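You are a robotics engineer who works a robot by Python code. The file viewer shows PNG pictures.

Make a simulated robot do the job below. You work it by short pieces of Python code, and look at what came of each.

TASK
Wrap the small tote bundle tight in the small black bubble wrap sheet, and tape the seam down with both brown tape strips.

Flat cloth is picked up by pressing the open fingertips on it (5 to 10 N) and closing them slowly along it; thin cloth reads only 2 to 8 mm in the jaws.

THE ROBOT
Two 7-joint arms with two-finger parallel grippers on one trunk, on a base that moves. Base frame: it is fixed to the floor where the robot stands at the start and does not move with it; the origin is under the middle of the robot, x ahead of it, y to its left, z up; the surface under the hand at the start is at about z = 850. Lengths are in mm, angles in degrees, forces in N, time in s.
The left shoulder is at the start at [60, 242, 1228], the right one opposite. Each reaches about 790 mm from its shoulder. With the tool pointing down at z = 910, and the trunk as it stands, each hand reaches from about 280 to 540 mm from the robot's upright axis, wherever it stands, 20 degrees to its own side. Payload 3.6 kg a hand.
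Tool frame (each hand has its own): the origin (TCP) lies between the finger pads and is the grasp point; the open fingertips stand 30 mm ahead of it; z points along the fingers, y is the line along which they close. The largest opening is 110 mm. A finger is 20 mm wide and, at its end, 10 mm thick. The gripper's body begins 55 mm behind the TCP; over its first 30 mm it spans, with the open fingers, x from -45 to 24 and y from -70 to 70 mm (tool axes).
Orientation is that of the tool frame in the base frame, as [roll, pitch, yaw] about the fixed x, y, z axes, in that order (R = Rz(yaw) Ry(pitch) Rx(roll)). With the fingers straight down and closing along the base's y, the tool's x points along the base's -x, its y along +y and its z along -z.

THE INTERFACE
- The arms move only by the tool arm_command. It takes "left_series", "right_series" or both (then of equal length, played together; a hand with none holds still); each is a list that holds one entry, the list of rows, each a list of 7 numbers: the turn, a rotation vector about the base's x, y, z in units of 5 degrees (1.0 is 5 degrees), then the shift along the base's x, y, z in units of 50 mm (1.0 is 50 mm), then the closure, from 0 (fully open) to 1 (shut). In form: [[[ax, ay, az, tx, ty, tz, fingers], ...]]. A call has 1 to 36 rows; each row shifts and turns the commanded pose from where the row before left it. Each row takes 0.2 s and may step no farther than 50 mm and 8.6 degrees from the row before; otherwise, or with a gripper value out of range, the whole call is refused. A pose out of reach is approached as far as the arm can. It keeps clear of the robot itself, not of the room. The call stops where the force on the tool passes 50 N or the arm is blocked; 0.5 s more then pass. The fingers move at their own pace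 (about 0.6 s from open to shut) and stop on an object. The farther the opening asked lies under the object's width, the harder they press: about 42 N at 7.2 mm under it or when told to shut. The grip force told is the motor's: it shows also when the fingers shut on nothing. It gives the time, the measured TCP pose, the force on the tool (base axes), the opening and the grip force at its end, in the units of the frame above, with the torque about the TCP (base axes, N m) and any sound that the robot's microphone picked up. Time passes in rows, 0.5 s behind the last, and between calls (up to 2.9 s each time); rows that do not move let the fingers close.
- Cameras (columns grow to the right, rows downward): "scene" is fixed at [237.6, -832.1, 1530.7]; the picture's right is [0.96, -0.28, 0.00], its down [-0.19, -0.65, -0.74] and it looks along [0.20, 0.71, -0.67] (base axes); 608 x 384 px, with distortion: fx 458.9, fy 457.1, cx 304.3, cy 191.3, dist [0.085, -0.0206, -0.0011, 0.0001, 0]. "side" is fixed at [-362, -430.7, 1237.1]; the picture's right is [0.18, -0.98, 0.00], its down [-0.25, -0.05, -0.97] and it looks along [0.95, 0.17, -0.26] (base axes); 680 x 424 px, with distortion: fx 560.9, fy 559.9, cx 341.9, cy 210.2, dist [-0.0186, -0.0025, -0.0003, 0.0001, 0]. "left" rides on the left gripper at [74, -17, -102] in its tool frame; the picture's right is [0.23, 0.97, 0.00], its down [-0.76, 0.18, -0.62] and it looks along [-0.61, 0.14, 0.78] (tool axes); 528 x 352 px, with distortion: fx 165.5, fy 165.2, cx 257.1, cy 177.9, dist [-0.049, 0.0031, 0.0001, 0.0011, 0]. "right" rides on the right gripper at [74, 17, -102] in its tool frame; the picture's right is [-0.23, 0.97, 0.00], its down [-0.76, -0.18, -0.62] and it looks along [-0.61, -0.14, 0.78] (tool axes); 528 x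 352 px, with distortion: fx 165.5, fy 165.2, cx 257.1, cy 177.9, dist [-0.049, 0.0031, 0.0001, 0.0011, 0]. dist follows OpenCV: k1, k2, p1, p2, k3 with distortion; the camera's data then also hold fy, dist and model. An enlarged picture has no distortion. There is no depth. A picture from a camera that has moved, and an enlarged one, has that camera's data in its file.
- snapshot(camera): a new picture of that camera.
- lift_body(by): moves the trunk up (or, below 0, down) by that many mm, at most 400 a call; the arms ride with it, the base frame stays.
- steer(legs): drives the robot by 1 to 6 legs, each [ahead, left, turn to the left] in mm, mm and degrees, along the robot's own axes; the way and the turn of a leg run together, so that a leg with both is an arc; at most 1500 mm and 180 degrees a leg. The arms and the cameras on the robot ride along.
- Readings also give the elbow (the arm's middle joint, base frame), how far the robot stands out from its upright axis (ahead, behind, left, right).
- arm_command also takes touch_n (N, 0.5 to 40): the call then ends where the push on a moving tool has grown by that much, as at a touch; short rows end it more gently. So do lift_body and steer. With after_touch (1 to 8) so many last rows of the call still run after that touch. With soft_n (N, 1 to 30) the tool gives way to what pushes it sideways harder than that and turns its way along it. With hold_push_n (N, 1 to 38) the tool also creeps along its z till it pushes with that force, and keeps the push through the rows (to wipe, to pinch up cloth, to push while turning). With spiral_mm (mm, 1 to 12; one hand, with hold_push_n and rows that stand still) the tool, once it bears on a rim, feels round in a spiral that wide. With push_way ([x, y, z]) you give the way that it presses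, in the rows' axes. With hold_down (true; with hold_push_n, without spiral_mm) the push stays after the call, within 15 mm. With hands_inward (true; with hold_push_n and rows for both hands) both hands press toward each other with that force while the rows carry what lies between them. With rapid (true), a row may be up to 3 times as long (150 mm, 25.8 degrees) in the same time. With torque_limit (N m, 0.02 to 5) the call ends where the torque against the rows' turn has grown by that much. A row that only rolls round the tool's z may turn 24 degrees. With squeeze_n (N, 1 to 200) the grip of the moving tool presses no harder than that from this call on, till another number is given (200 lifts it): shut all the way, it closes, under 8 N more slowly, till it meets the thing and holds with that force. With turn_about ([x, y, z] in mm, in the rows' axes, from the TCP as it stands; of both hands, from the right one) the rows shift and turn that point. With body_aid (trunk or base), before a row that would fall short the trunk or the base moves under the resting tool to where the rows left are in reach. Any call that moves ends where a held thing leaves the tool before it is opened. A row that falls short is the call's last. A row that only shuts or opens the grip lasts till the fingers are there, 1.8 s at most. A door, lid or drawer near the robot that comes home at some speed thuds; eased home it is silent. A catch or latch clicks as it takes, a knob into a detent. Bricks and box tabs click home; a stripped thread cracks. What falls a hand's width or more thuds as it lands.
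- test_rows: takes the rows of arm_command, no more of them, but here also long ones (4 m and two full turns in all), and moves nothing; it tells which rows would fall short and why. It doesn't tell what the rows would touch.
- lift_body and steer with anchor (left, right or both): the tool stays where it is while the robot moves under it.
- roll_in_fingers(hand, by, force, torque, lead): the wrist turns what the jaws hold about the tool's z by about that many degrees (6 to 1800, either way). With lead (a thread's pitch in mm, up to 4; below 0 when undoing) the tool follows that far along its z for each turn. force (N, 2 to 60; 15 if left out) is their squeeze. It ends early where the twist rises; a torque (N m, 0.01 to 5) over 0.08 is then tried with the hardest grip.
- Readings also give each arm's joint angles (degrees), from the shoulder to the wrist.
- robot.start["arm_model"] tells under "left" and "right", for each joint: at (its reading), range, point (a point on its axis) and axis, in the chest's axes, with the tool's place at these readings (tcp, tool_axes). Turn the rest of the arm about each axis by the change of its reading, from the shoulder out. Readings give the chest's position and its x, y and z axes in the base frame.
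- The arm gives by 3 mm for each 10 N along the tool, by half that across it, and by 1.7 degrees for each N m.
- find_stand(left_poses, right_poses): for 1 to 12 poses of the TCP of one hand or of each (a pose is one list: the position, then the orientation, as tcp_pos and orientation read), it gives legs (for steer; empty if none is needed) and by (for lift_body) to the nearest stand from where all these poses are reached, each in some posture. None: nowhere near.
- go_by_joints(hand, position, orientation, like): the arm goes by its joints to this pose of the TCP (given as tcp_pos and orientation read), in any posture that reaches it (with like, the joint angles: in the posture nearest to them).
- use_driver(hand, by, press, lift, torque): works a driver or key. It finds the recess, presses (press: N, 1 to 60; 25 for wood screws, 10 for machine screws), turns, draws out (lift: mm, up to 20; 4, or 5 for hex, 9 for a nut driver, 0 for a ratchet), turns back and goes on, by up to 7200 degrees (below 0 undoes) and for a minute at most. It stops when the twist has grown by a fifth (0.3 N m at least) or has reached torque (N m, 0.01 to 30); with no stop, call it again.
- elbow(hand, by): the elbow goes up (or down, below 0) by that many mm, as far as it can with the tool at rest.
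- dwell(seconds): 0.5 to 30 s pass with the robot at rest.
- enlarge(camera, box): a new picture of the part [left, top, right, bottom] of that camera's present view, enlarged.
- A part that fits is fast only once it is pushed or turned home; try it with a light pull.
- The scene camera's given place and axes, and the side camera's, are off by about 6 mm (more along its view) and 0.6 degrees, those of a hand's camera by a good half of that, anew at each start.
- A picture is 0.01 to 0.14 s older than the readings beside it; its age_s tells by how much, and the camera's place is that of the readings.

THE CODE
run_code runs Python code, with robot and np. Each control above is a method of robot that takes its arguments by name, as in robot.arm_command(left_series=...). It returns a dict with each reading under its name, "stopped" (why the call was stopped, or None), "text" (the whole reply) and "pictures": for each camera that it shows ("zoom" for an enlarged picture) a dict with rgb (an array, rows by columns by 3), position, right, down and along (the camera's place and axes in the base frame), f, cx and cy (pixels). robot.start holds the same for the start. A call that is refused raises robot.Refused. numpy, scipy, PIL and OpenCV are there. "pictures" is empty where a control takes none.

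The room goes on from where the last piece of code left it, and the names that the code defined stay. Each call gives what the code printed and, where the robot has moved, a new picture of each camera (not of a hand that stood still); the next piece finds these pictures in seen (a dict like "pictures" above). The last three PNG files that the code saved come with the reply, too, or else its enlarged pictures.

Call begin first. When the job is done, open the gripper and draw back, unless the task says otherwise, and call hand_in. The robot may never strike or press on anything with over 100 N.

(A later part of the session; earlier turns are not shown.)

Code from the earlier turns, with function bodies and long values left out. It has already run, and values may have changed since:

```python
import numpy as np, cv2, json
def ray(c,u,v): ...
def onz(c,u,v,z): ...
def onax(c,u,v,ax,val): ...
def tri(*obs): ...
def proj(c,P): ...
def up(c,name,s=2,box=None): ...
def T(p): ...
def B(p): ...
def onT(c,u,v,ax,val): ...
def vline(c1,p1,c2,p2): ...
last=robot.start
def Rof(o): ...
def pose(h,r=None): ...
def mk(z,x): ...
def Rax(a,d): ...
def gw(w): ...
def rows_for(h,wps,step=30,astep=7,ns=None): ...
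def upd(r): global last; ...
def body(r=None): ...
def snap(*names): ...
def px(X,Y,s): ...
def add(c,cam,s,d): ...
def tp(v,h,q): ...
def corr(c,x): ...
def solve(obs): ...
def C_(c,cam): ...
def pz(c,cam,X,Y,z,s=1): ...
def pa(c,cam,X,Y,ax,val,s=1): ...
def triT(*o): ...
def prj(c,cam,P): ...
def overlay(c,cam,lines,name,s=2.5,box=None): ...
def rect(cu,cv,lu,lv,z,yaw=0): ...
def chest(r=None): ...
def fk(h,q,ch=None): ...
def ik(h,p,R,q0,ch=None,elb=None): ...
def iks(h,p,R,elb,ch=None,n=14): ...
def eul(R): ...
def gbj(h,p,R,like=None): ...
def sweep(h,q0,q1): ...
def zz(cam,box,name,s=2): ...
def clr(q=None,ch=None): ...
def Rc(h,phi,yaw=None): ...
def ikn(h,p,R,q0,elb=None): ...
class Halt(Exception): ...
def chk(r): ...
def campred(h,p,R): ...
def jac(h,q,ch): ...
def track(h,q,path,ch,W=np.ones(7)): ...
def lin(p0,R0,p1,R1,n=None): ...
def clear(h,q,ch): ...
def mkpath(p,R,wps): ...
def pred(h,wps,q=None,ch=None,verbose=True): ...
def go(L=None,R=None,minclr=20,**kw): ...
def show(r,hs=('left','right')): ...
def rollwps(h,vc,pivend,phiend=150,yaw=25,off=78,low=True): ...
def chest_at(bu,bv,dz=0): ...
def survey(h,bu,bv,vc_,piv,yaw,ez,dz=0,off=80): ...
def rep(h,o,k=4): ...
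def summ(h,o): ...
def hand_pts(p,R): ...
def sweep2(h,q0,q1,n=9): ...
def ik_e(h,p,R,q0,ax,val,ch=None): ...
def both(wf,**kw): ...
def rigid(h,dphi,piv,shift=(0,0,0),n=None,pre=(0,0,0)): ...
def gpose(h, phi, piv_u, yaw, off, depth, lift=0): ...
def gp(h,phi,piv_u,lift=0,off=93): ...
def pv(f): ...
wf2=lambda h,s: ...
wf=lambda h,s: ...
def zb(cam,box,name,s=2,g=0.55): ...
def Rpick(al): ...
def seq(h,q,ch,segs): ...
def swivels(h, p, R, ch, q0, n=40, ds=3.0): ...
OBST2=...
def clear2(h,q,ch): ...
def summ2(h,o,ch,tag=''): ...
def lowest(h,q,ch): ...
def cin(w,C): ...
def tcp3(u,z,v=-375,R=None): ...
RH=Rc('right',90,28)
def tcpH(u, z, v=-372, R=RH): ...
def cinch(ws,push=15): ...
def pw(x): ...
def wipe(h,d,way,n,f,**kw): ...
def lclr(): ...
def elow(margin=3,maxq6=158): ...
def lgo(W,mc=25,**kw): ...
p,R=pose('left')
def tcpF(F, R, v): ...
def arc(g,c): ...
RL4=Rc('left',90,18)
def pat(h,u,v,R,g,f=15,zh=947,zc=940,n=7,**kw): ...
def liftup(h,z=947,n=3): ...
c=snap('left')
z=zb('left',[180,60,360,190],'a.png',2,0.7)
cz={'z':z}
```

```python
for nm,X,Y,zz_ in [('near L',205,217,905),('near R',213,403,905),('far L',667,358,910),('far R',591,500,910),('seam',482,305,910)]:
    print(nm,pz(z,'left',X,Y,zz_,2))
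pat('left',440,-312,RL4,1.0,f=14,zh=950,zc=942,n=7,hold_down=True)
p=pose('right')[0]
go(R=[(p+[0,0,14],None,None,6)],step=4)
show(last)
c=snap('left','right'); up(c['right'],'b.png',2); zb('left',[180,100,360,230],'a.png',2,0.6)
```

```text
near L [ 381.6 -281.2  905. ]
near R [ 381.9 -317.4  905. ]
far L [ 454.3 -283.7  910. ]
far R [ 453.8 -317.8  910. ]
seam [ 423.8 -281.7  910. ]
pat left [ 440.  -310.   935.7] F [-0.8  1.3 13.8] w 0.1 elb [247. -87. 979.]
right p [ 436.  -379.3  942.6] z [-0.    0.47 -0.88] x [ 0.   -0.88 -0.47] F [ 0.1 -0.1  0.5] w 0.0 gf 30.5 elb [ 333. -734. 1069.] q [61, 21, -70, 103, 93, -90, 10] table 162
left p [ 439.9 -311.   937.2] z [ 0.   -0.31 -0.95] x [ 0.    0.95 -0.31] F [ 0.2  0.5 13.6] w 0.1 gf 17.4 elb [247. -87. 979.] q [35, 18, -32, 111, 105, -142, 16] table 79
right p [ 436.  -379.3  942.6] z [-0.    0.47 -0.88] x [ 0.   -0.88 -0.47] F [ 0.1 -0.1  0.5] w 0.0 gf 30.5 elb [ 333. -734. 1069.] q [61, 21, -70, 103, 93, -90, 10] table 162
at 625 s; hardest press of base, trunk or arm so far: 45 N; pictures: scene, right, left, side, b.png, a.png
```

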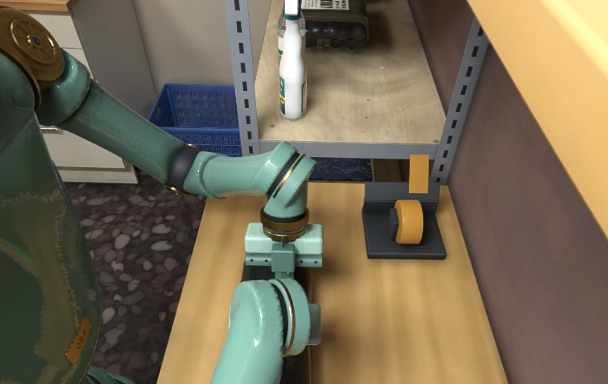

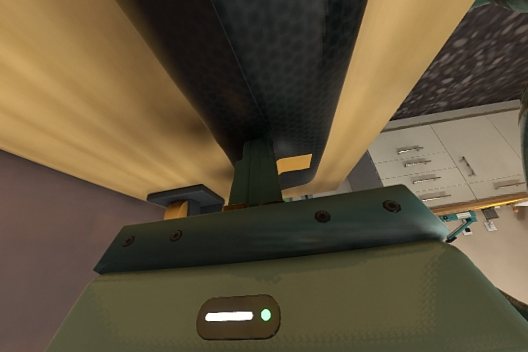

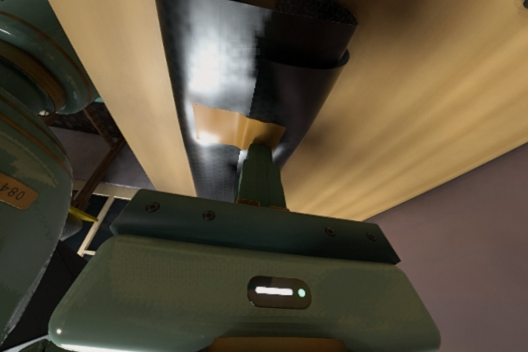

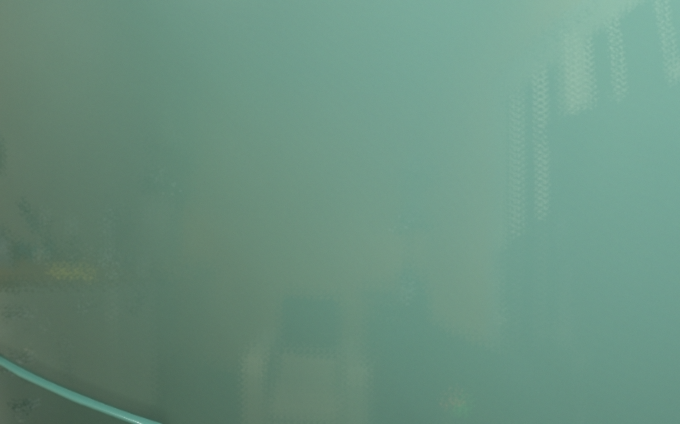

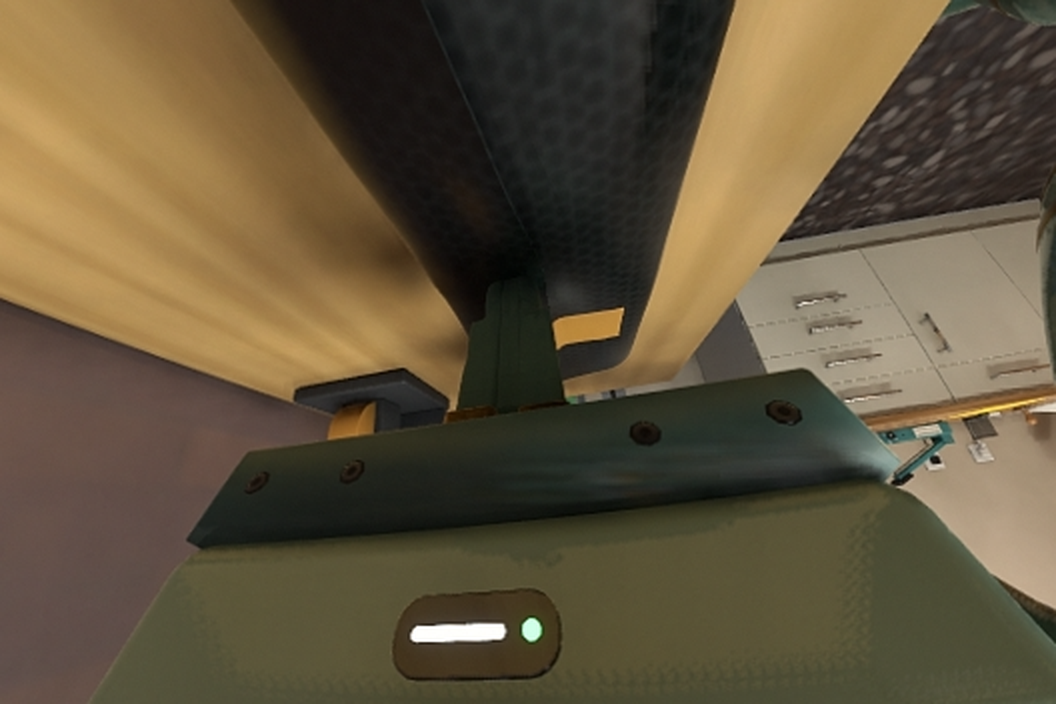

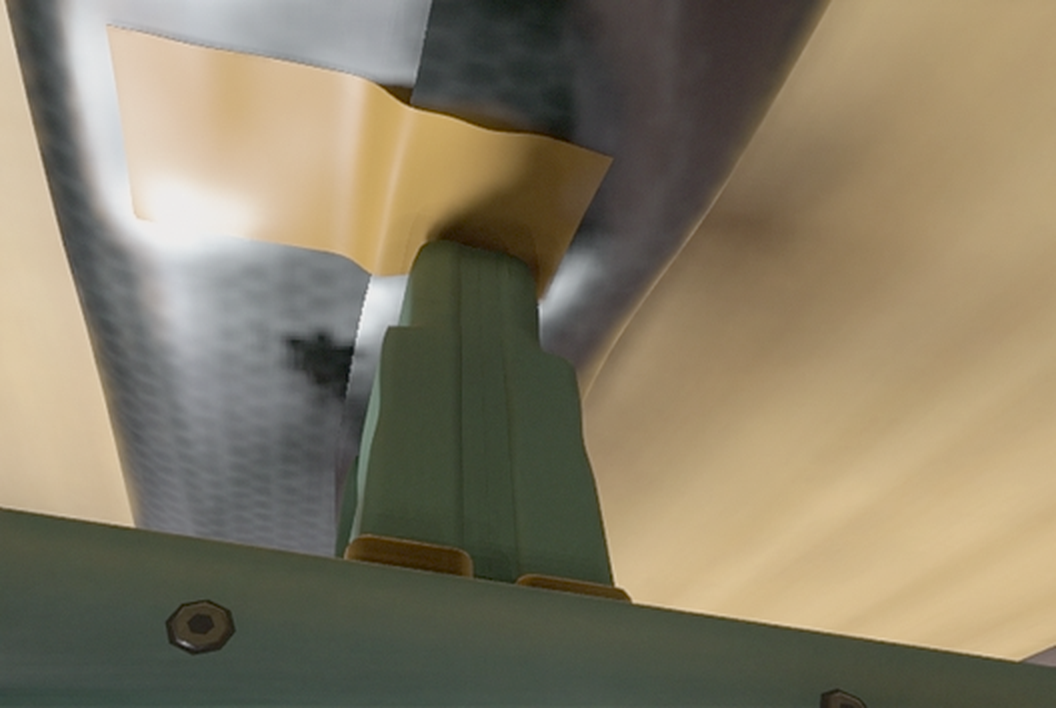

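```python
W=[(np.array([450,-395,946.]),RH,None,3),(np.array([456,-468,946.]),RH,None,8)]
o,m,_=pred('right',W,verbose=False); summ2('right',o,chest())
go(R=W,step=10,touch_n=8)
show(last)
c=snap('left','right'); up(c['right'],'b.png',2); z=zb('right',[150,20,370,200],'a.png',2,0.6)
```

```text
marg [109.  46.  79.  37.  63.  74. 165.] err 0.0 {'lamp': 157, 'table': 165} end [ 59.  34. -65. 107. 101. -90.  -1.] [ 306. -802. 1076.]
right p [ 458.1 -467.7  946.7] z [ 0.01  0.47 -0.88] x [-0.   -0.88 -0.47] F [ 0.1 -0.2  0.2] w 0.0 gf 30.7 elb [ 310. -802. 1081.] q [60, 34, -65, 107, 100, -89, 0] lamp 158
left p [ 440.  -311.1  937.2] z [ 0.   -0.31 -0.95] x [ 0.    0.95 -0.31] F [-0.   0.4 13.6] w 0.1 gf 17.2 elb [247. -87. 979.] q [35, 18, -32, 111, 105, -142, 16] table 79
right p [ 458.1 -467.7  946.7] z [ 0.01  0.47 -0.88] x [-0.   -0.88 -0.47] F [ 0.1 -0.2  0.2] w 0.0 gf 30.7 elb [ 310. -802. 1081.] q [60, 34, -65, 107, 100, -89, 0] lamp 158
at 629 s; hardest press of base, trunk or arm so far: 45 N; pictures: scene, right, side, b.png, a.png
```

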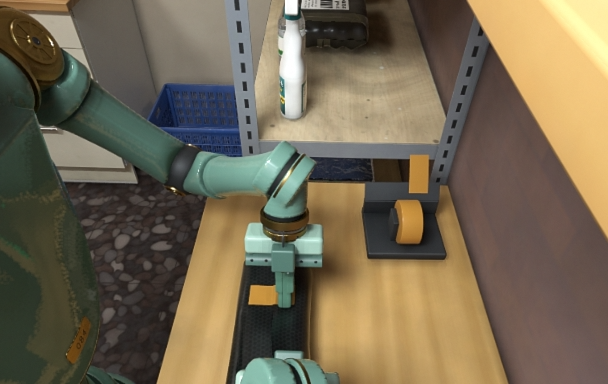

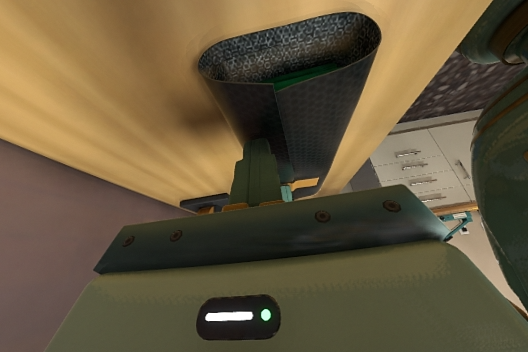

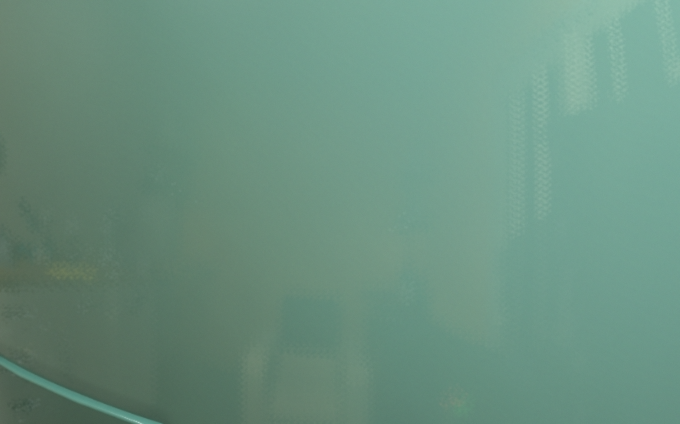

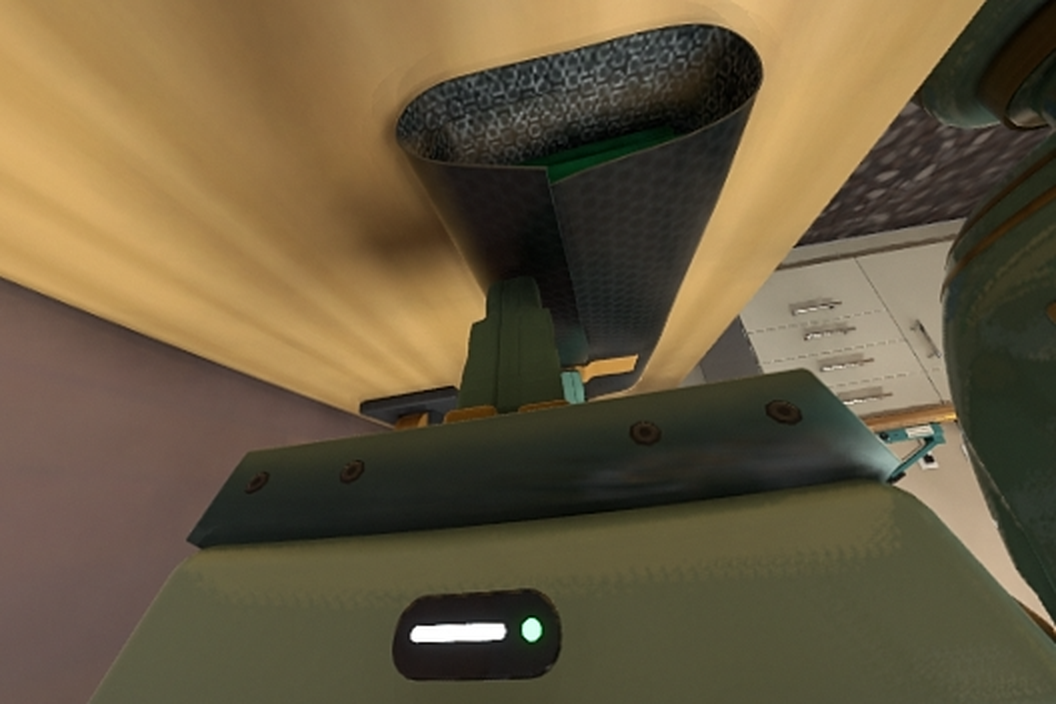

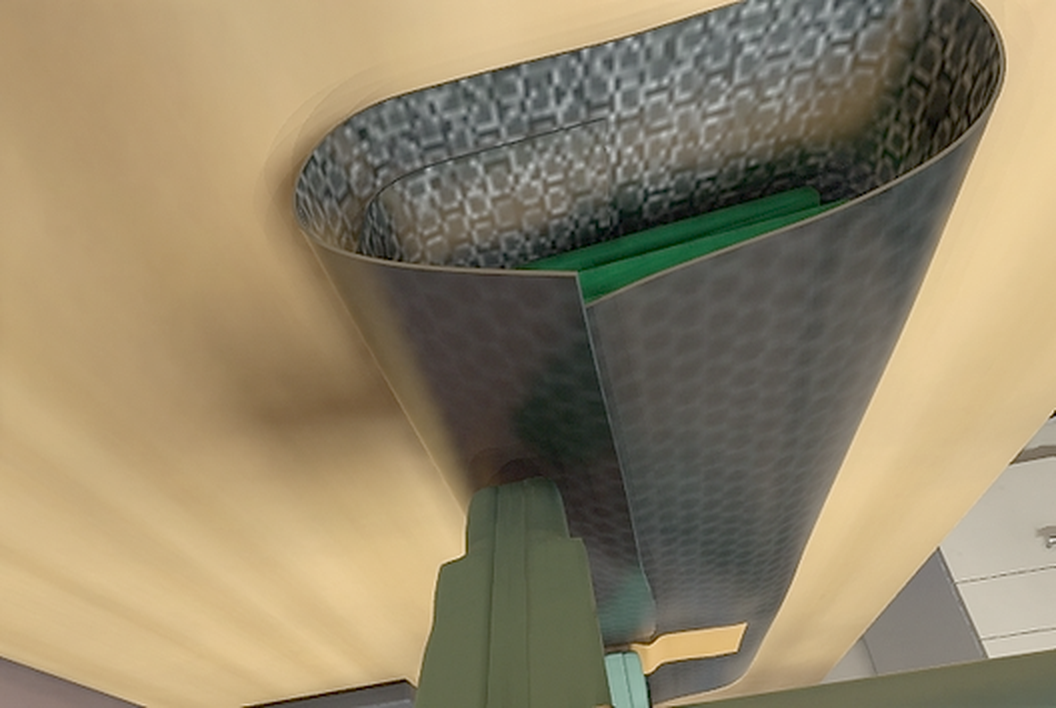

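```python
RH2=Rc('right',90,34)
go(R=[(np.array([462,-468,944.]),RH2,None,3),(np.array([462,-468,937.]),RH2,None,3)],step=5,touch_n=6)
r=go(R=[(None,None,None,5)],hold_push_n=10,push_way=pw([-0.15,0,-1]))
p=pose('right')[0]
r=wipe('right',[440-p[0],0,0],[0,0,-1],8,13,hold_down=True)
show(last)
c=snap('left','right'); z=zb('right',[150,20,370,200],'a.png',2,0.6); zb('left',[180,100,360,230],'b.png',2,0.6)
```

```text
right p [ 460.9 -466.9  936.9] z [ 0.    0.55 -0.83] x [-0.   -0.83 -0.55] F [-0.4  0.9  0.3] w 0.0 gf 30.7 elb [ 293. -804. 1063.] q [55, 35, -62, 105, 100, -83, -8] lamp 148
right p [ 460.9 -466.6  935.6] z [-0.    0.57 -0.82] x [ 0.   -0.82 -0.57] F [ 2.4 -0.5  9.1] w 0.0 gf 31.0 elb [ 292. -807. 1060.] q [55, 35, -62, 105, 100, -83, -9] table 147
right p [ 440.5 -468.9  935.2] z [-0.    0.56 -0.83] x [ 0.   -0.83 -0.56] F [ 3.6 -0.3 12.7] w 0.0 gf 30.5 elb [ 286. -817. 1060.] q [53, 37, -62, 110, 98, -82, -7] lamp 135
left p [ 439.6 -311.3  937.3] z [ 0.   -0.31 -0.95] x [ 0.    0.95 -0.31] F [-0.3  0.1 12.9] w 0.1 gf 16.8 elb [245. -86. 977.] q [35, 18, -32, 111, 105, -142, 16] table 79
right p [ 440.5 -468.9  935.2] z [-0.    0.56 -0.83] x [ 0.   -0.83 -0.56] F [ 3.6 -0.3 12.7] w 0.0 gf 30.5 elb [ 286. -817. 1060.] q [53, 37, -62, 110, 98, -82, -7] lamp 135
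at 634 s; hardest press of base, trunk or arm so far: 45 N; pictures: scene, right, side, a.png, b.png
```

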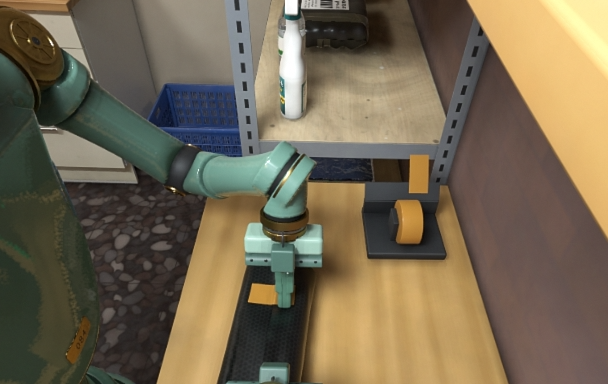

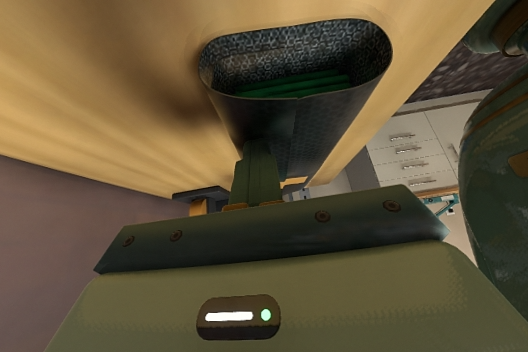

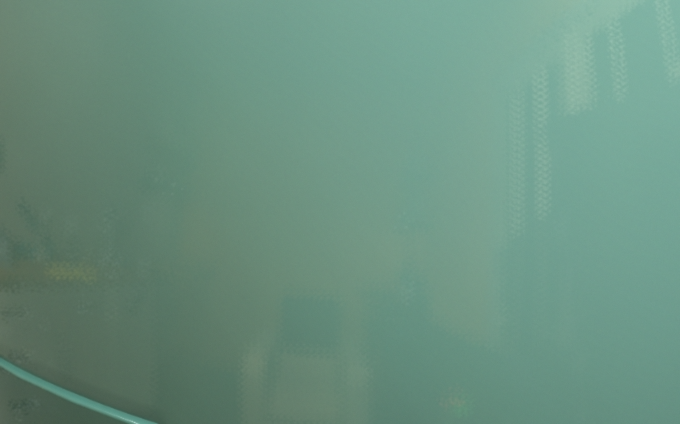

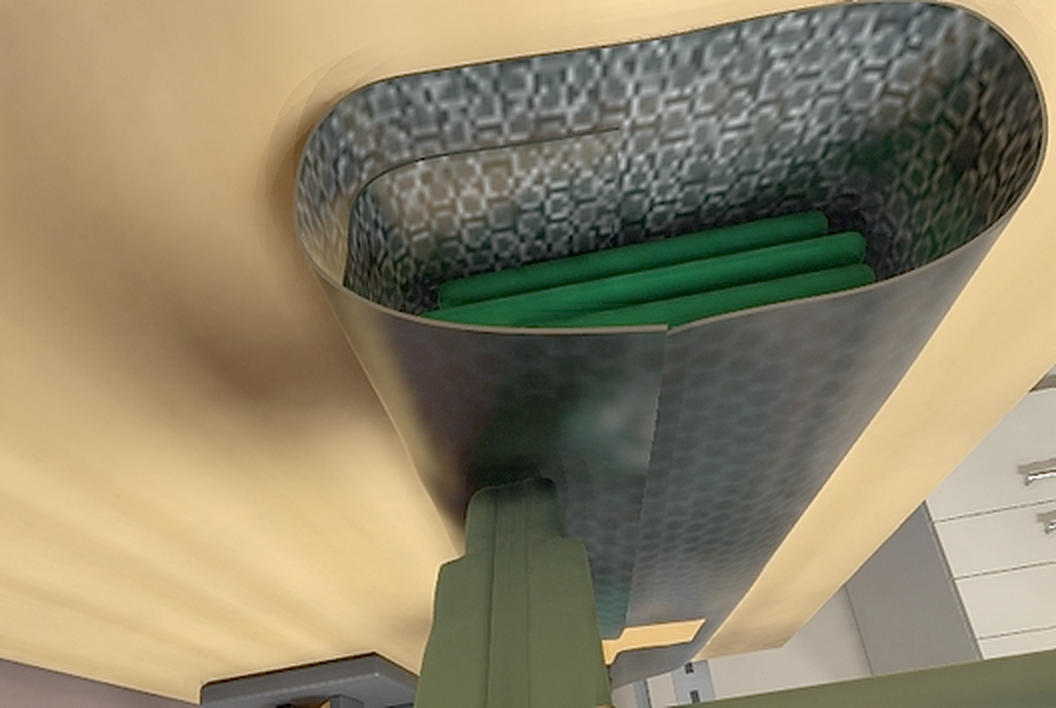

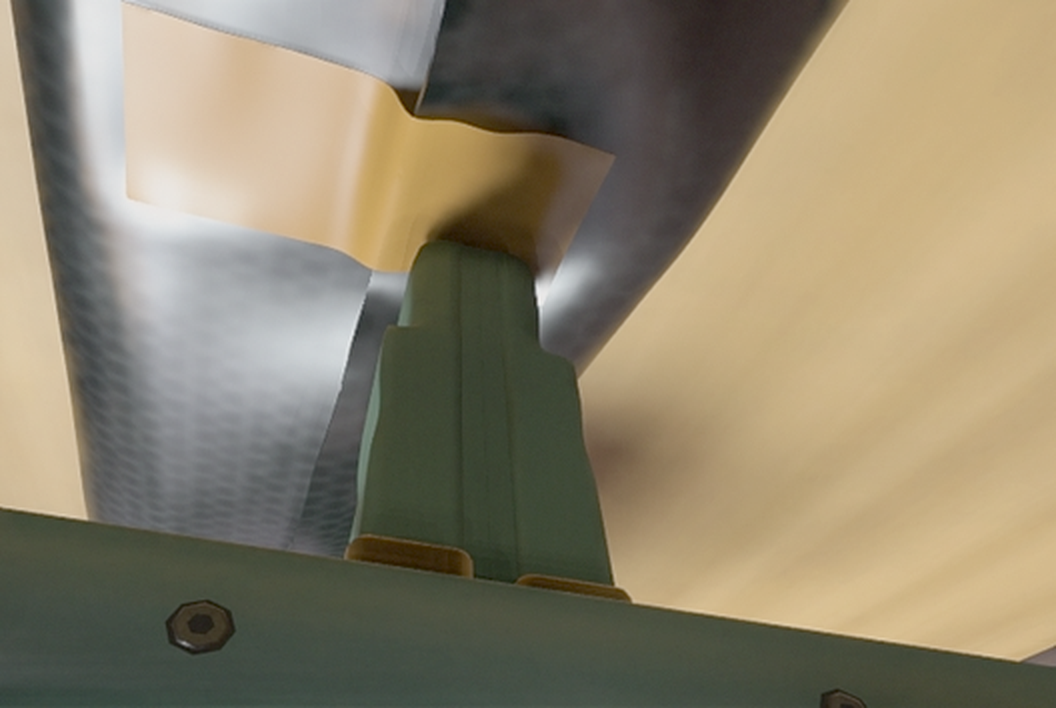

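```python
for nm,X,Y,zz_ in [('seam end',667,328,909),('seam',655,430,908),('seam',641,520,908),('seam',628,620,908),('tape nearR',703,620,905),('tape nearL',693,640,905),('near side',1048,130,878),('far side',296,210,878)]:
    print(nm,pz(z,'right',X,Y,zz_,2))
zs=zb('scene',[200,240,350,384],'a.png',2,0.6)
print(np.asarray(zs['rgb']).shape)
```

```text
seam end [ 406.2 -499.8  909. ]
seam [ 406.8 -471.3  908. ]
seam [ 408.9 -431.6  908. ]
seam [ 412.7 -342.2  908. ]
tape nearR [ 379.4 -313.2  905. ]
tape nearL [ 380.5 -279.3  905. ]
near side [ 335.7 -490.   878. ]
far side [ 462. -510.  878.]
(384, 608, 3)
at 634 s; hardest press of base, trunk or arm so far: 45 N; pictures: a.png
```

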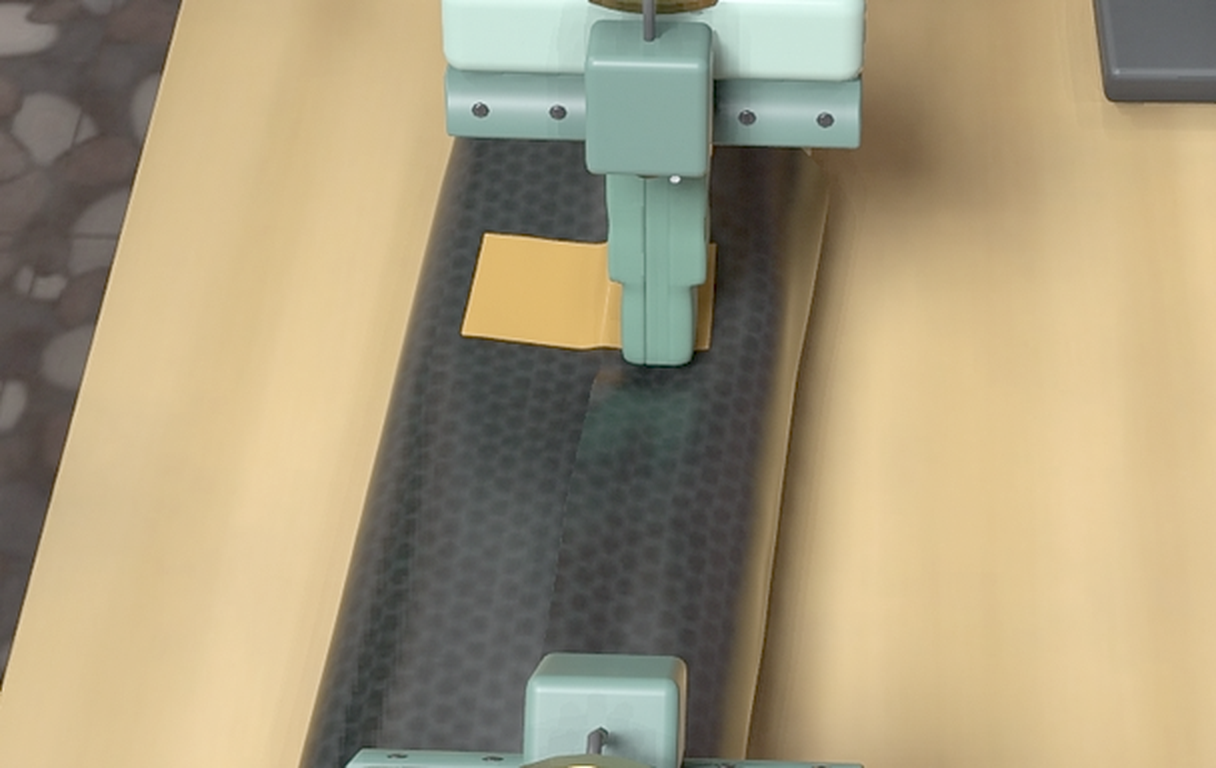

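```python
p=pose('left')[0]
lgo([(p+[0,0,22],None,None,5),(np.array([455,-295,985.]),Rc('left',86,22),None,3)],step=15)
elow()
c=snap('left','scene'); zs=zb('scene',[200,240,350,384],'a.png',2,0.6)
for a in (20,26,32):
    W=[(np.array([500,-200,1025.]),Rax('z',-45)@Rpick(a),1.0),(np.array([530,-180,1035.]),Rpick(a),1.0),(np.array([565,-110,1040.]),Rpick(a),1.0),(np.array([600,-50,1040.]),Rpick(a),1.0),(np.array([670,-42,1035.]),Rpick(a),1.0),(np.array([674,-42,992.]),Rpick(a),1.0)]
    o,m,_=pred('left',W,verbose=False); print(a,round(m)); summ2('left',o,chest())
show(last)
```

```text
left p [ 455.  -292.6  980.3] z [ 0.06 -0.37 -0.93] x [ 0.02  0.93 -0.37] F [ 0.8 -0.4  0.4] w 0.1 gf 18.1 elb [ 261.  -56. 1004.] q [40, 24, -32, 114, 109, -136, 14] shelf 60
  pred min 73 now {'upright': 60, 'lowboard': 70}
left p [ 454.7 -292.7  980.1] z [ 0.06 -0.37 -0.93] x [ 0.02  0.93 -0.37] F [0.7 0.  0.8] w 0.1 gf 17.3 elb [254. -95. 982.] q [36, 16, -23, 114, 114, -153, 21] table 81
  by -21.2 {'upright': 100}
20 -2
     marg [103.  40. 114.  29.  50.  12.  73.] err 0.0 {'upright': -2, 'upboard': 36, 'table': 86} end [  62.   24.  -18.   60.   66. -111.   38.] [ 330.  -46. 1092.]
26 13
     marg [102.  40. 124.  26.  51.  12.  78.] err 0.0 {'upright': 13, 'upboard': 40, 'table': 83} end [  56.   24.  -13.   67.   61. -107.   36.] [ 317.  -47. 1069.]
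32 25
     marg [ 98.  36. 127.  23.  51.  12.  92.] err 0.0 {'upright': 26, 'upboard': 45, 'table': 78} end [  51.   22.   -8.   73.   55. -102.   32.] [ 304.  -52. 1048.]
left p [ 454.7 -292.7  980.1] z [ 0.06 -0.37 -0.93] x [ 0.02  0.93 -0.37] F [0.7 0.  0.8] w 0.1 gf 17.3 elb [254. -95. 982.] q [36, 16, -23, 114, 114, -153, 21] table 81
right p [ 440.7 -469.2  934.9] z [-0.    0.56 -0.83] x [ 0.   -0.83 -0.56] F [ 2.4 -0.9 12.7] w 0.0 gf 30.8 elb [ 284. -817. 1059.] q [53, 37, -62, 110, 98, -82, -7] lamp 134
at 637 s; hardest press of base, trunk or arm so far: 45 N; pictures: scene, left, side, a.png
```

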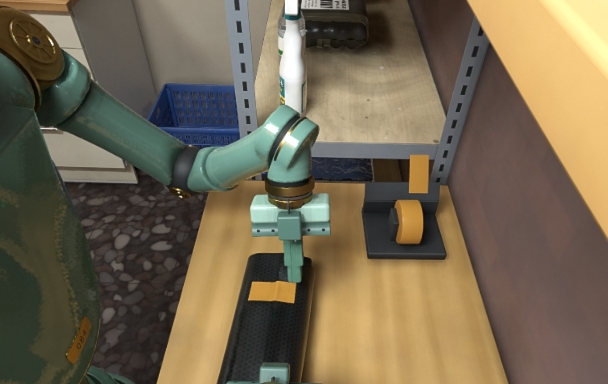

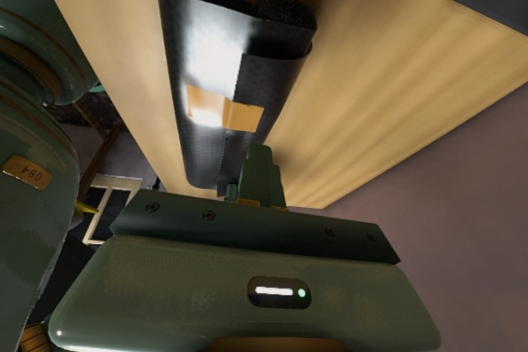

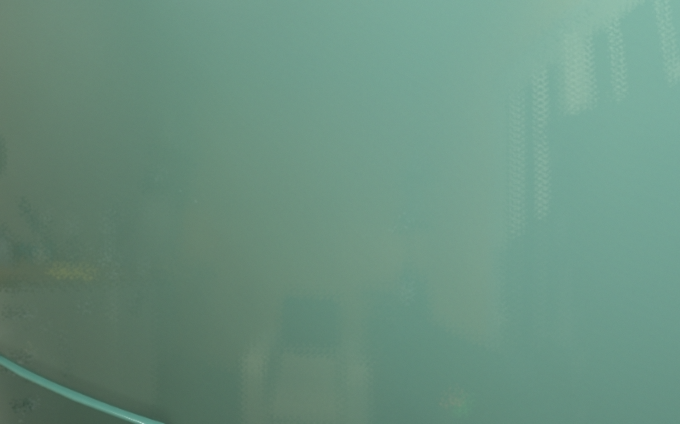

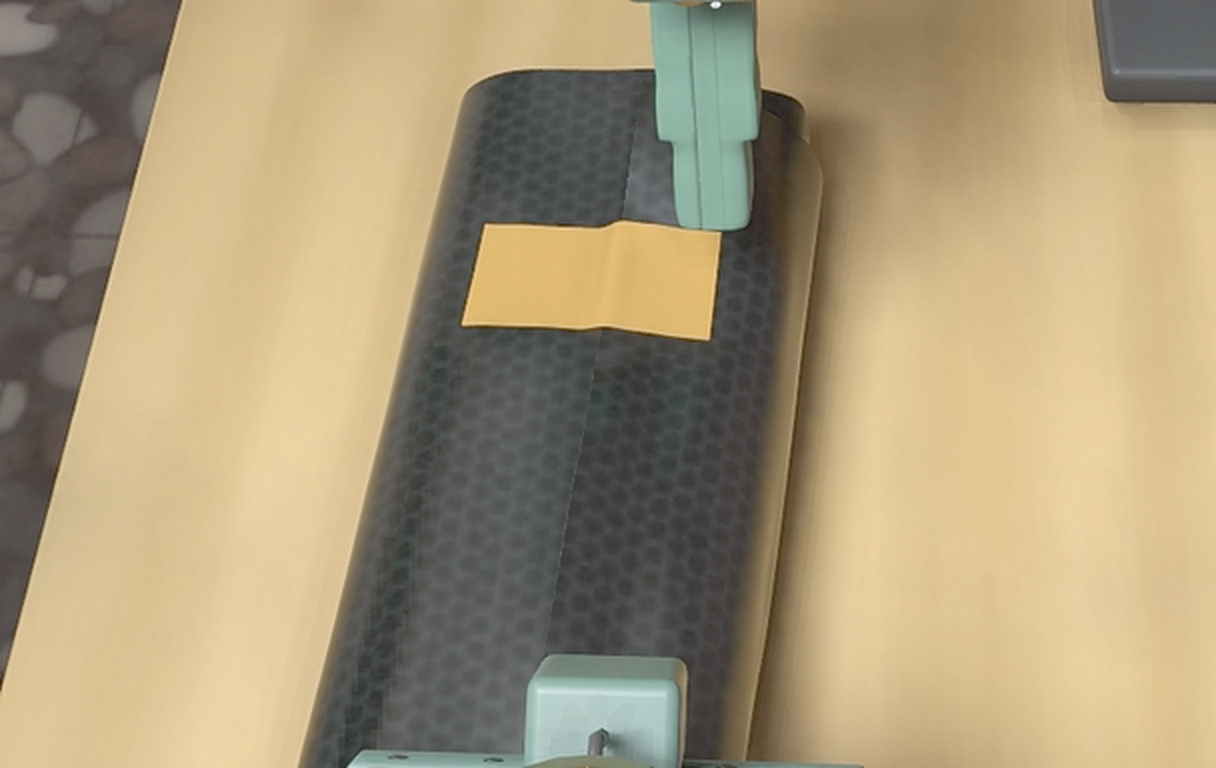

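```python
print(OBST2)
qs=np.array([56,24,-13,67,61,-107,36.])
for a in (20,26,32):
  for P in ([674,-42,992],[670,-42,1035],[674,-80,1030]):
    S=swivels('left',np.array(P,float),Rpick(a),chest(),qs,n=25)
    rows=[]
    for s in S:
        e=fk('left',s,chest())[2][3]; cc=clear2('left',s,chest())
        rows.append((round(e[1]),round(e[2]),round(cc['upright']),round(cc['upboard']),round(s[1]),round(s[5]),round(s[6])))
    print(a,P); print('   ',rows[::3])
```

```text
{'upright': ([328, 33, 0], [368, 80, 2000]), 'upboard': ([328, 33, 1255], [790, 1000, 1300]), 'lowboard': ([328, 33, 900], [790, 1000, 955]), 'back': ([735, 33, 0], [790, 80, 2000]), 'bottle': ([380, 85, 950], [460, 200, 1230])}
20 [674, -42, 992]
    [(14, 1170, -31, 37, 40, -86, 43), (10, 1158, -27, 49, 39, -90, 43), (6, 1147, -22, 59, 38, -93, 43), (-1, 1136, -16, 63, 36, -96, 43), (-8, 1125, -9, 63, 34, -100, 42), (-17, 1115, 0, 63, 32, -103, 41), (-27, 1105, 10, 63, 29, -106, 40), (-39, 1097, 22, 63, 26, -109, 39), (-51, 1090, 33, 63, 23, -111, 37), (-64, 1084, 45, 63, 20, -114, 35), (-78, 1080, 57, 63, 17, -115, 33), (-92, 1077, 68, 63, 14, -116, 30), (-105, 1077, 79, 63, 11, -117, 27), (-119, 1077, 89, 63, 8, -117, 24), (-131, 1080, 100, 63, 5, -117, 20), (-143, 1083, 109, 63, 2, -116, 17), (-155, 1088, 116, 63, 0, -115, 13)]
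20 [670, -42, 1035]
    [(20, 1185, -37, 19, 42, -93, 46), (16, 1173, -33, 27, 41, -97, 47), (11, 1161, -28, 32, 39, -101, 47), (4, 1150, -21, 35, 37, -104, 47), (-4, 1139, -13, 36, 35, -108, 47), (-14, 1128, -3, 36, 32, -111, 46), (-24, 1118, 7, 36, 30, -115, 45), (-37, 1110, 20, 36, 27, -118, 44), (-50, 1103, 32, 36, 23, -121, 42), (-64, 1097, 45, 36, 20, -123, 40), (-79, 1093, 58, 36, 17, -125, 38), (-93, 1091, 70, 36, 13, -126, 35), (-107, 1091, 82, 36, 10, -127, 32), (-121, 1092, 92, 36, 7, -127, 29), (-133, 1095, 103, 36, 4, -126, 25), (-146, 1098, 112, 36, 2, -125, 22), (-157, 1103, 119, 36, -1, -124, 18)]
20 [674, -80, 1030]
    [(6, 1182, -23, 28, 38, -94, 51), (1, 1170, -18, 41, 37, -97, 52), (-4, 1157, -13, 52, 36, -101, 52), (-11, 1145, -6, 61, 34, -105, 51), (-20, 1134, 3, 67, 32, -108, 51), (-30, 1123, 13, 71, 29, -112, 50), (-41, 1113, 24, 72, 26, -115, 50), (-54, 1104, 37, 72, 23, -118, 48), (-68, 1097, 51, 72, 20, -121, 46), (-83, 1091, 65, 72, 17, -123, 44), (-98, 1087, 79, 72, 13, -125, 42), (-112, 1085, 92, 72, 10, -126, 39), (-127, 1085, 105, 72, 7, -127, 36), (-141, 1086, 116, 72, 4, -126, 32), (-154, 1089, 126, 72, 1, -126, 29), (-167, 1092, 136, 72, -2, -125, 25), (-178, 1097, 144, 72, -4, -123, 21)]
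26 [674, -42, 992]
    [(30, 1163, -39, 43, 44, -80, 44), (26, 1150, -36, 54, 43, -83, 44), (21, 1138, -31, 64, 41, -86, 44), (14, 1125, -25, 68, 39, -90, 43), (6, 1113, -18, 69, 37, -93, 42), (-4, 1101, -9, 69, 35, -97, 41), (-15, 1090, 1, 69, 32, -100, 40), (-28, 1080, 12, 69, 28, -103, 38), (-42, 1072, 25, 69, 25, -106, 36), (-57, 1065, 37, 69, 22, -108, 34), (-73, 1060, 50, 69, 18, -110, 31), (-89, 1057, 63, 69, 14, -112, 28), (-105, 1056, 75, 69, 11, -112, 25), (-120, 1057, 87, 69, 7, -113, 21), (-135, 1059, 97, 69, 4, -113, 18), (-149, 1063, 107, 69, 1, -112, 14), (-162, 1068, 116, 69, -2, -111, 10)]
26 [670, -42, 1035]
    [(36, 1177, -44, 22, 45, -87, 47), (32, 1164, -40, 30, 44, -90, 47), (26, 1152, -35, 35, 42, -94, 47), (19, 1139, -29, 39, 40, -98, 47), (10, 1127, -23, 40, 38, -101, 46), (0, 1115, -14, 40, 35, -105, 46), (-12, 1104, -3, 40, 32, -109, 44), (-26, 1094, 9, 40, 29, -112, 43), (-41, 1085, 24, 40, 25, -115, 41), (-57, 1078, 38, 40, 21, -117, 39), (-73, 1074, 51, 40, 18, -120, 36), (-90, 1071, 64, 40, 14, -121, 33), (-106, 1070, 77, 40, 10, -122, 30), (-122, 1071, 90, 40, 7, -122, 26), (-136, 1074, 100, 40, 4, -122, 22), (-150, 1078, 109, 40, 1, -121, 18), (-163, 1084, 118, 40, -2, -120, 14)]
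26 [674, -80, 1030]
    [(21, 1175, -36, 31, 42, -87, 53), (17, 1161, -32, 43, 41, -91, 53), (11, 1148, -27, 54, 39, -95, 52), (3, 1135, -20, 63, 37, -98, 52), (-6, 1122, -11, 70, 35, -102, 51), (-17, 1109, 0, 74, 32, -106, 50), (-29, 1098, 12, 75, 29, -109, 49), (-43, 1088, 26, 75, 25, -112, 47), (-59, 1079, 42, 75, 22, -115, 45), (-75, 1073, 58, 75, 18, -118, 43), (-92, 1068, 74, 75, 14, -120, 40), (-109, 1065, 88, 75, 11, -121, 37), (-126, 1065, 101, 75, 7, -122, 33), (-142, 1066, 114, 75, 4, -122, 29), (-157, 1069, 125, 75, 0, -121, 25), (-171, 1073, 134, 75, -3, -120, 21), (-185, 1078, 143, 75, -6, -119, 17)]
32 [674, -42, 992]
    [(43, 1156, -49, 49, 47, -73, 46), (39, 1143, -47, 61, 46, -76, 45), (33, 1130, -42, 70, 44, -79, 45), (26, 1116, -36, 75, 42, -83, 44), (18, 1103, -28, 76, 40, -86, 42), (8, 1090, -19, 76, 37, -90, 41), (-5, 1078, -8, 76, 34, -93, 39), (-18, 1067, 4, 76, 30, -96, 37), (-34, 1057, 18, 76, 27, -99, 35), (-50, 1049, 31, 76, 23, -102, 32), (-68, 1043, 45, 76, 19, -104, 29), (-86, 1039, 58, 76, 15, -106, 26), (-103, 1038, 71, 76, 11, -107, 22), (-121, 1038, 82, 76, 7, -107, 19), (-137, 1041, 94, 76, 4, -107, 15), (-153, 1045, 103, 76, 0, -107, 11), (-168, 1051, 112, 76, -3, -106, 7)]
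32 [670, -42, 1035]
    [(49, 1170, -48, 27, 48, -80, 49), (44, 1157, -48, 35, 47, -83, 48), (38, 1143, -46, 40, 45, -87, 48), (31, 1130, -40, 44, 43, -90, 47), (22, 1116, -32, 45, 41, -94, 46), (11, 1103, -22, 45, 38, -98, 45), (-2, 1091, -11, 45, 34, -101, 43), (-16, 1080, 2, 45, 31, -105, 41), (-32, 1070, 16, 45, 27, -108, 39), (-50, 1062, 31, 45, 23, -111, 37), (-68, 1056, 45, 45, 19, -113, 34), (-86, 1053, 60, 45, 15, -115, 31), (-104, 1052, 73, 45, 11, -116, 27), (-122, 1053, 85, 45, 7, -116, 23), (-139, 1056, 97, 45, 3, -116, 19), (-154, 1060, 106, 45, 0, -116, 15), (-169, 1066, 114, 45, -3, -115, 11)]
32 [674, -80, 1030]
    [(34, 1168, -39, 35, 45, -81, 54), (30, 1154, -34, 47, 44, -84, 54), (24, 1140, -29, 58, 42, -88, 53), (16, 1125, -24, 67, 40, -92, 52), (6, 1112, -17, 74, 37, -95, 51), (-5, 1098, -8, 78, 34, -99, 49), (-18, 1085, 4, 80, 31, -102, 48), (-34, 1074, 18, 80, 27, -106, 46), (-50, 1064, 34, 80, 23, -109, 43), (-68, 1056, 52, 80, 19, -111, 41), (-87, 1051, 68, 80, 15, -113, 37), (-105, 1047, 83, 80, 11, -115, 34), (-124, 1046, 98, 80, 7, -116, 30), (-142, 1047, 110, 80, 4, -116, 26), (-159, 1050, 122, 80, 0, -116, 22), (-175, 1055, 131, 80, -3, -115, 18), (-190, 1061, 140, 80, -7, -114, 14)]
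at 637 s; hardest press of base, trunk or arm so far: 45 N; pictures: none, as the robot has not moved
```

```python
al=28
lgo([(np.array([500,-215,1020.]),Rax('z',-45)@Rpick(al),1.0)],step=30,astep=7.5)
elow()
lgo([(np.array([535,-180,1030.]),Rpick(al),1.0)],step=30,astep=7.5)
elow()
lgo([(np.array([585,-120,1035.]),Rpick(al),1.0)],step=30,astep=7.5)
elow()
show(last,('right',))
```

```text
left p [ 502.  -218.2 1018.2] z [ 0.34 -0.33 -0.88] x [-0.63  0.62 -0.47] F [-0.1  0.3 -0.4] w 0.1 gf 17.1 elb [ 247.  -29. 1008.] q [38, 28, -18, 118, 98, -132, 44] shelf 47
  pred min 74 now {'upright': 47, 'lowboard': 65}
left p [ 501.9 -218.4 1018.2] z [ 0.34 -0.33 -0.88] x [-0.62  0.62 -0.47] F [-0.2 -0.3 -0.5] w 0.1 gf 17.1 elb [248. -88. 980.] q [34, 16, -9, 118, 102, -151, 48] table 80
  by -29.3 {'upright': 91, 'lowboard': 98}
left p [ 532.6 -178.4 1030.5] z [ 0.47  0.   -0.88] x [-0.88 -0.01 -0.47] F [-0.2 -0.6  0.2] w 0.1 gf 17.3 elb [ 269.  -32. 1025.] q [43, 28, -24, 116, 86, -142, 90] shelf 40
  pred min 95 now {'upright': 40, 'lowboard': 62}
left p [ 532.5 -178.4 1031. ] z [ 0.47 -0.   -0.88] x [-0.88 -0.   -0.47] F [ 0.3 -0.4 -0.2] w 0.1 gf 17.5 elb [263. -86. 991.] q [39, 16, -14, 116, 85, -154, 88] shelf 85
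  by -30.4 {'upright': 85, 'lowboard': 91}
left p [ 586.  -120.5 1035.6] z [ 0.47  0.   -0.88] x [-0.88 -0.   -0.47] F [ 0.2 -0.6 -1. ] w 0.1 gf 16.9 elb [ 281.  -48. 1026.] q [45, 24, -14, 102, 77, -135, 68] shelf 41
  pred min 62 now {'upright': 41, 'lowboard': 67}
left p [ 586.6 -120.7 1035.1] z [ 0.47 -0.01 -0.88] x [-0.88 -0.   -0.47] F [-0.2 -0.5  0.6] w 0.1 gf 17.2 elb [ 286.  -87. 1010.] q [44, 15, -5, 102, 73, -142, 64] shelf 76
  by -19.8 {'upright': 76, 'lowboard': 90}
right p [ 440.7 -469.1  934.9] z [-0.    0.56 -0.83] x [ 0.   -0.83 -0.56] F [ 1.9 -1.3 13.9] w 0.0 gf 30.9 elb [ 285. -815. 1064.] q [53, 37, -62, 110, 98, -82, -7] lamp 134
at 643 s; hardest press of base, trunk or arm so far: 45 N; pictures: scene, left, side
```

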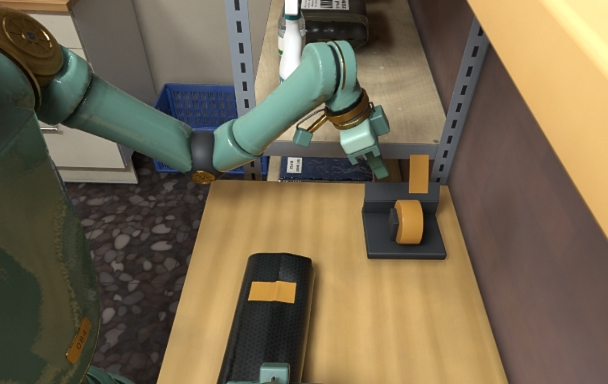

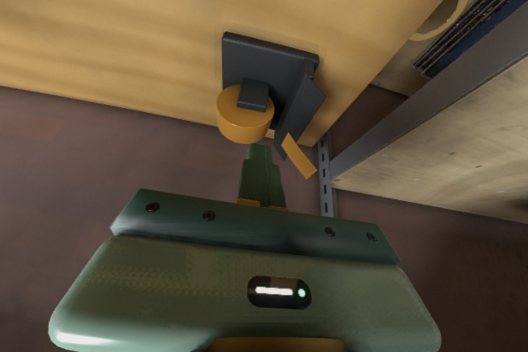

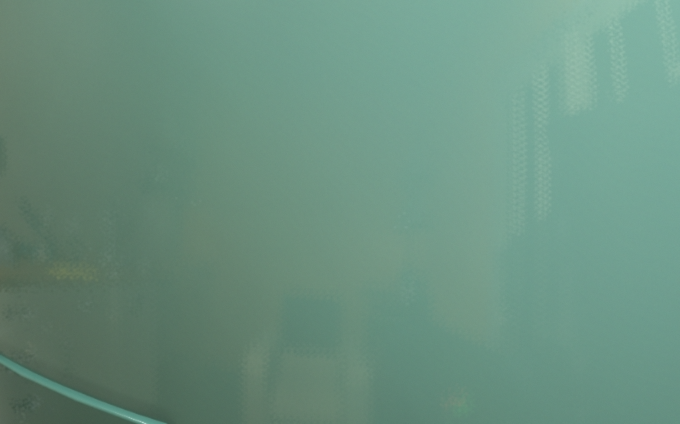

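```python
lgo([(np.array([612,-75,1030.]),Rpick(al),gw(58))],step=30,touch_n=10)
elow(margin=1)
lgo([(np.array([640,-43,1022.]),Rpick(al),gw(58))],step=30,touch_n=10)
elow(margin=1)
c=snap('left','scene'); z=zb('left',[190,80,370,220],'a.png',2,0.7); zs=zb('scene',[350,120,480,240],'b.png',2,0.8)
```

```text
left p [ 612.5  -72.6 1029.8] z [ 0.47  0.   -0.88] x [-0.88  0.   -0.47] F [-0.  -0.6  1. ] w 57.9 gf 0.1 elb [ 293.  -60. 1027.] q [46, 20, -4, 93, 68, -131, 52] shelf 47
  pred min 49 now {'upright': 47, 'upboard': 72, 'lowboard': 75}
left p [ 611.5  -74.6 1029.6] z [ 0.47  0.01 -0.88] x [-0.88  0.   -0.47] F [0.5 0.5 0.2] w 57.9 gf 0.0 elb [ 292.  -70. 1022.] q [46, 18, -1, 93, 67, -132, 51] shelf 57
  by -7.5 {'upright': 57, 'upboard': 72, 'lowboard': 81}
left p [ 640.9  -42.8 1020.7] z [ 0.47  0.01 -0.88] x [-0.88  0.   -0.47] F [ 0.2 -0.9  0.3] w 57.9 gf 0.1 elb [ 303.  -57. 1040.] q [50, 21, -2, 82, 62, -122, 41] shelf 27
  pred min 38 now {'upright': 38, 'upboard': 51, 'lowboard': 79, 'bottle': 84}
left p [ 640.7  -42.7 1020.6] z [ 0.47  0.01 -0.88] x [-0.88  0.   -0.47] F [-0.   0.4  0.1] w 57.9 gf 0.1 elb [ 304.  -70. 1035.] q [50, 18, 1, 83, 60, -123, 39] shelf 27
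  by -5.9 {'upright': 46, 'upboard': 51, 'lowboard': 85, 'bottle': 88}
at 649 s; hardest press of base, trunk or arm so far: 45 N; pictures: scene, left, side, a.png, b.png
```

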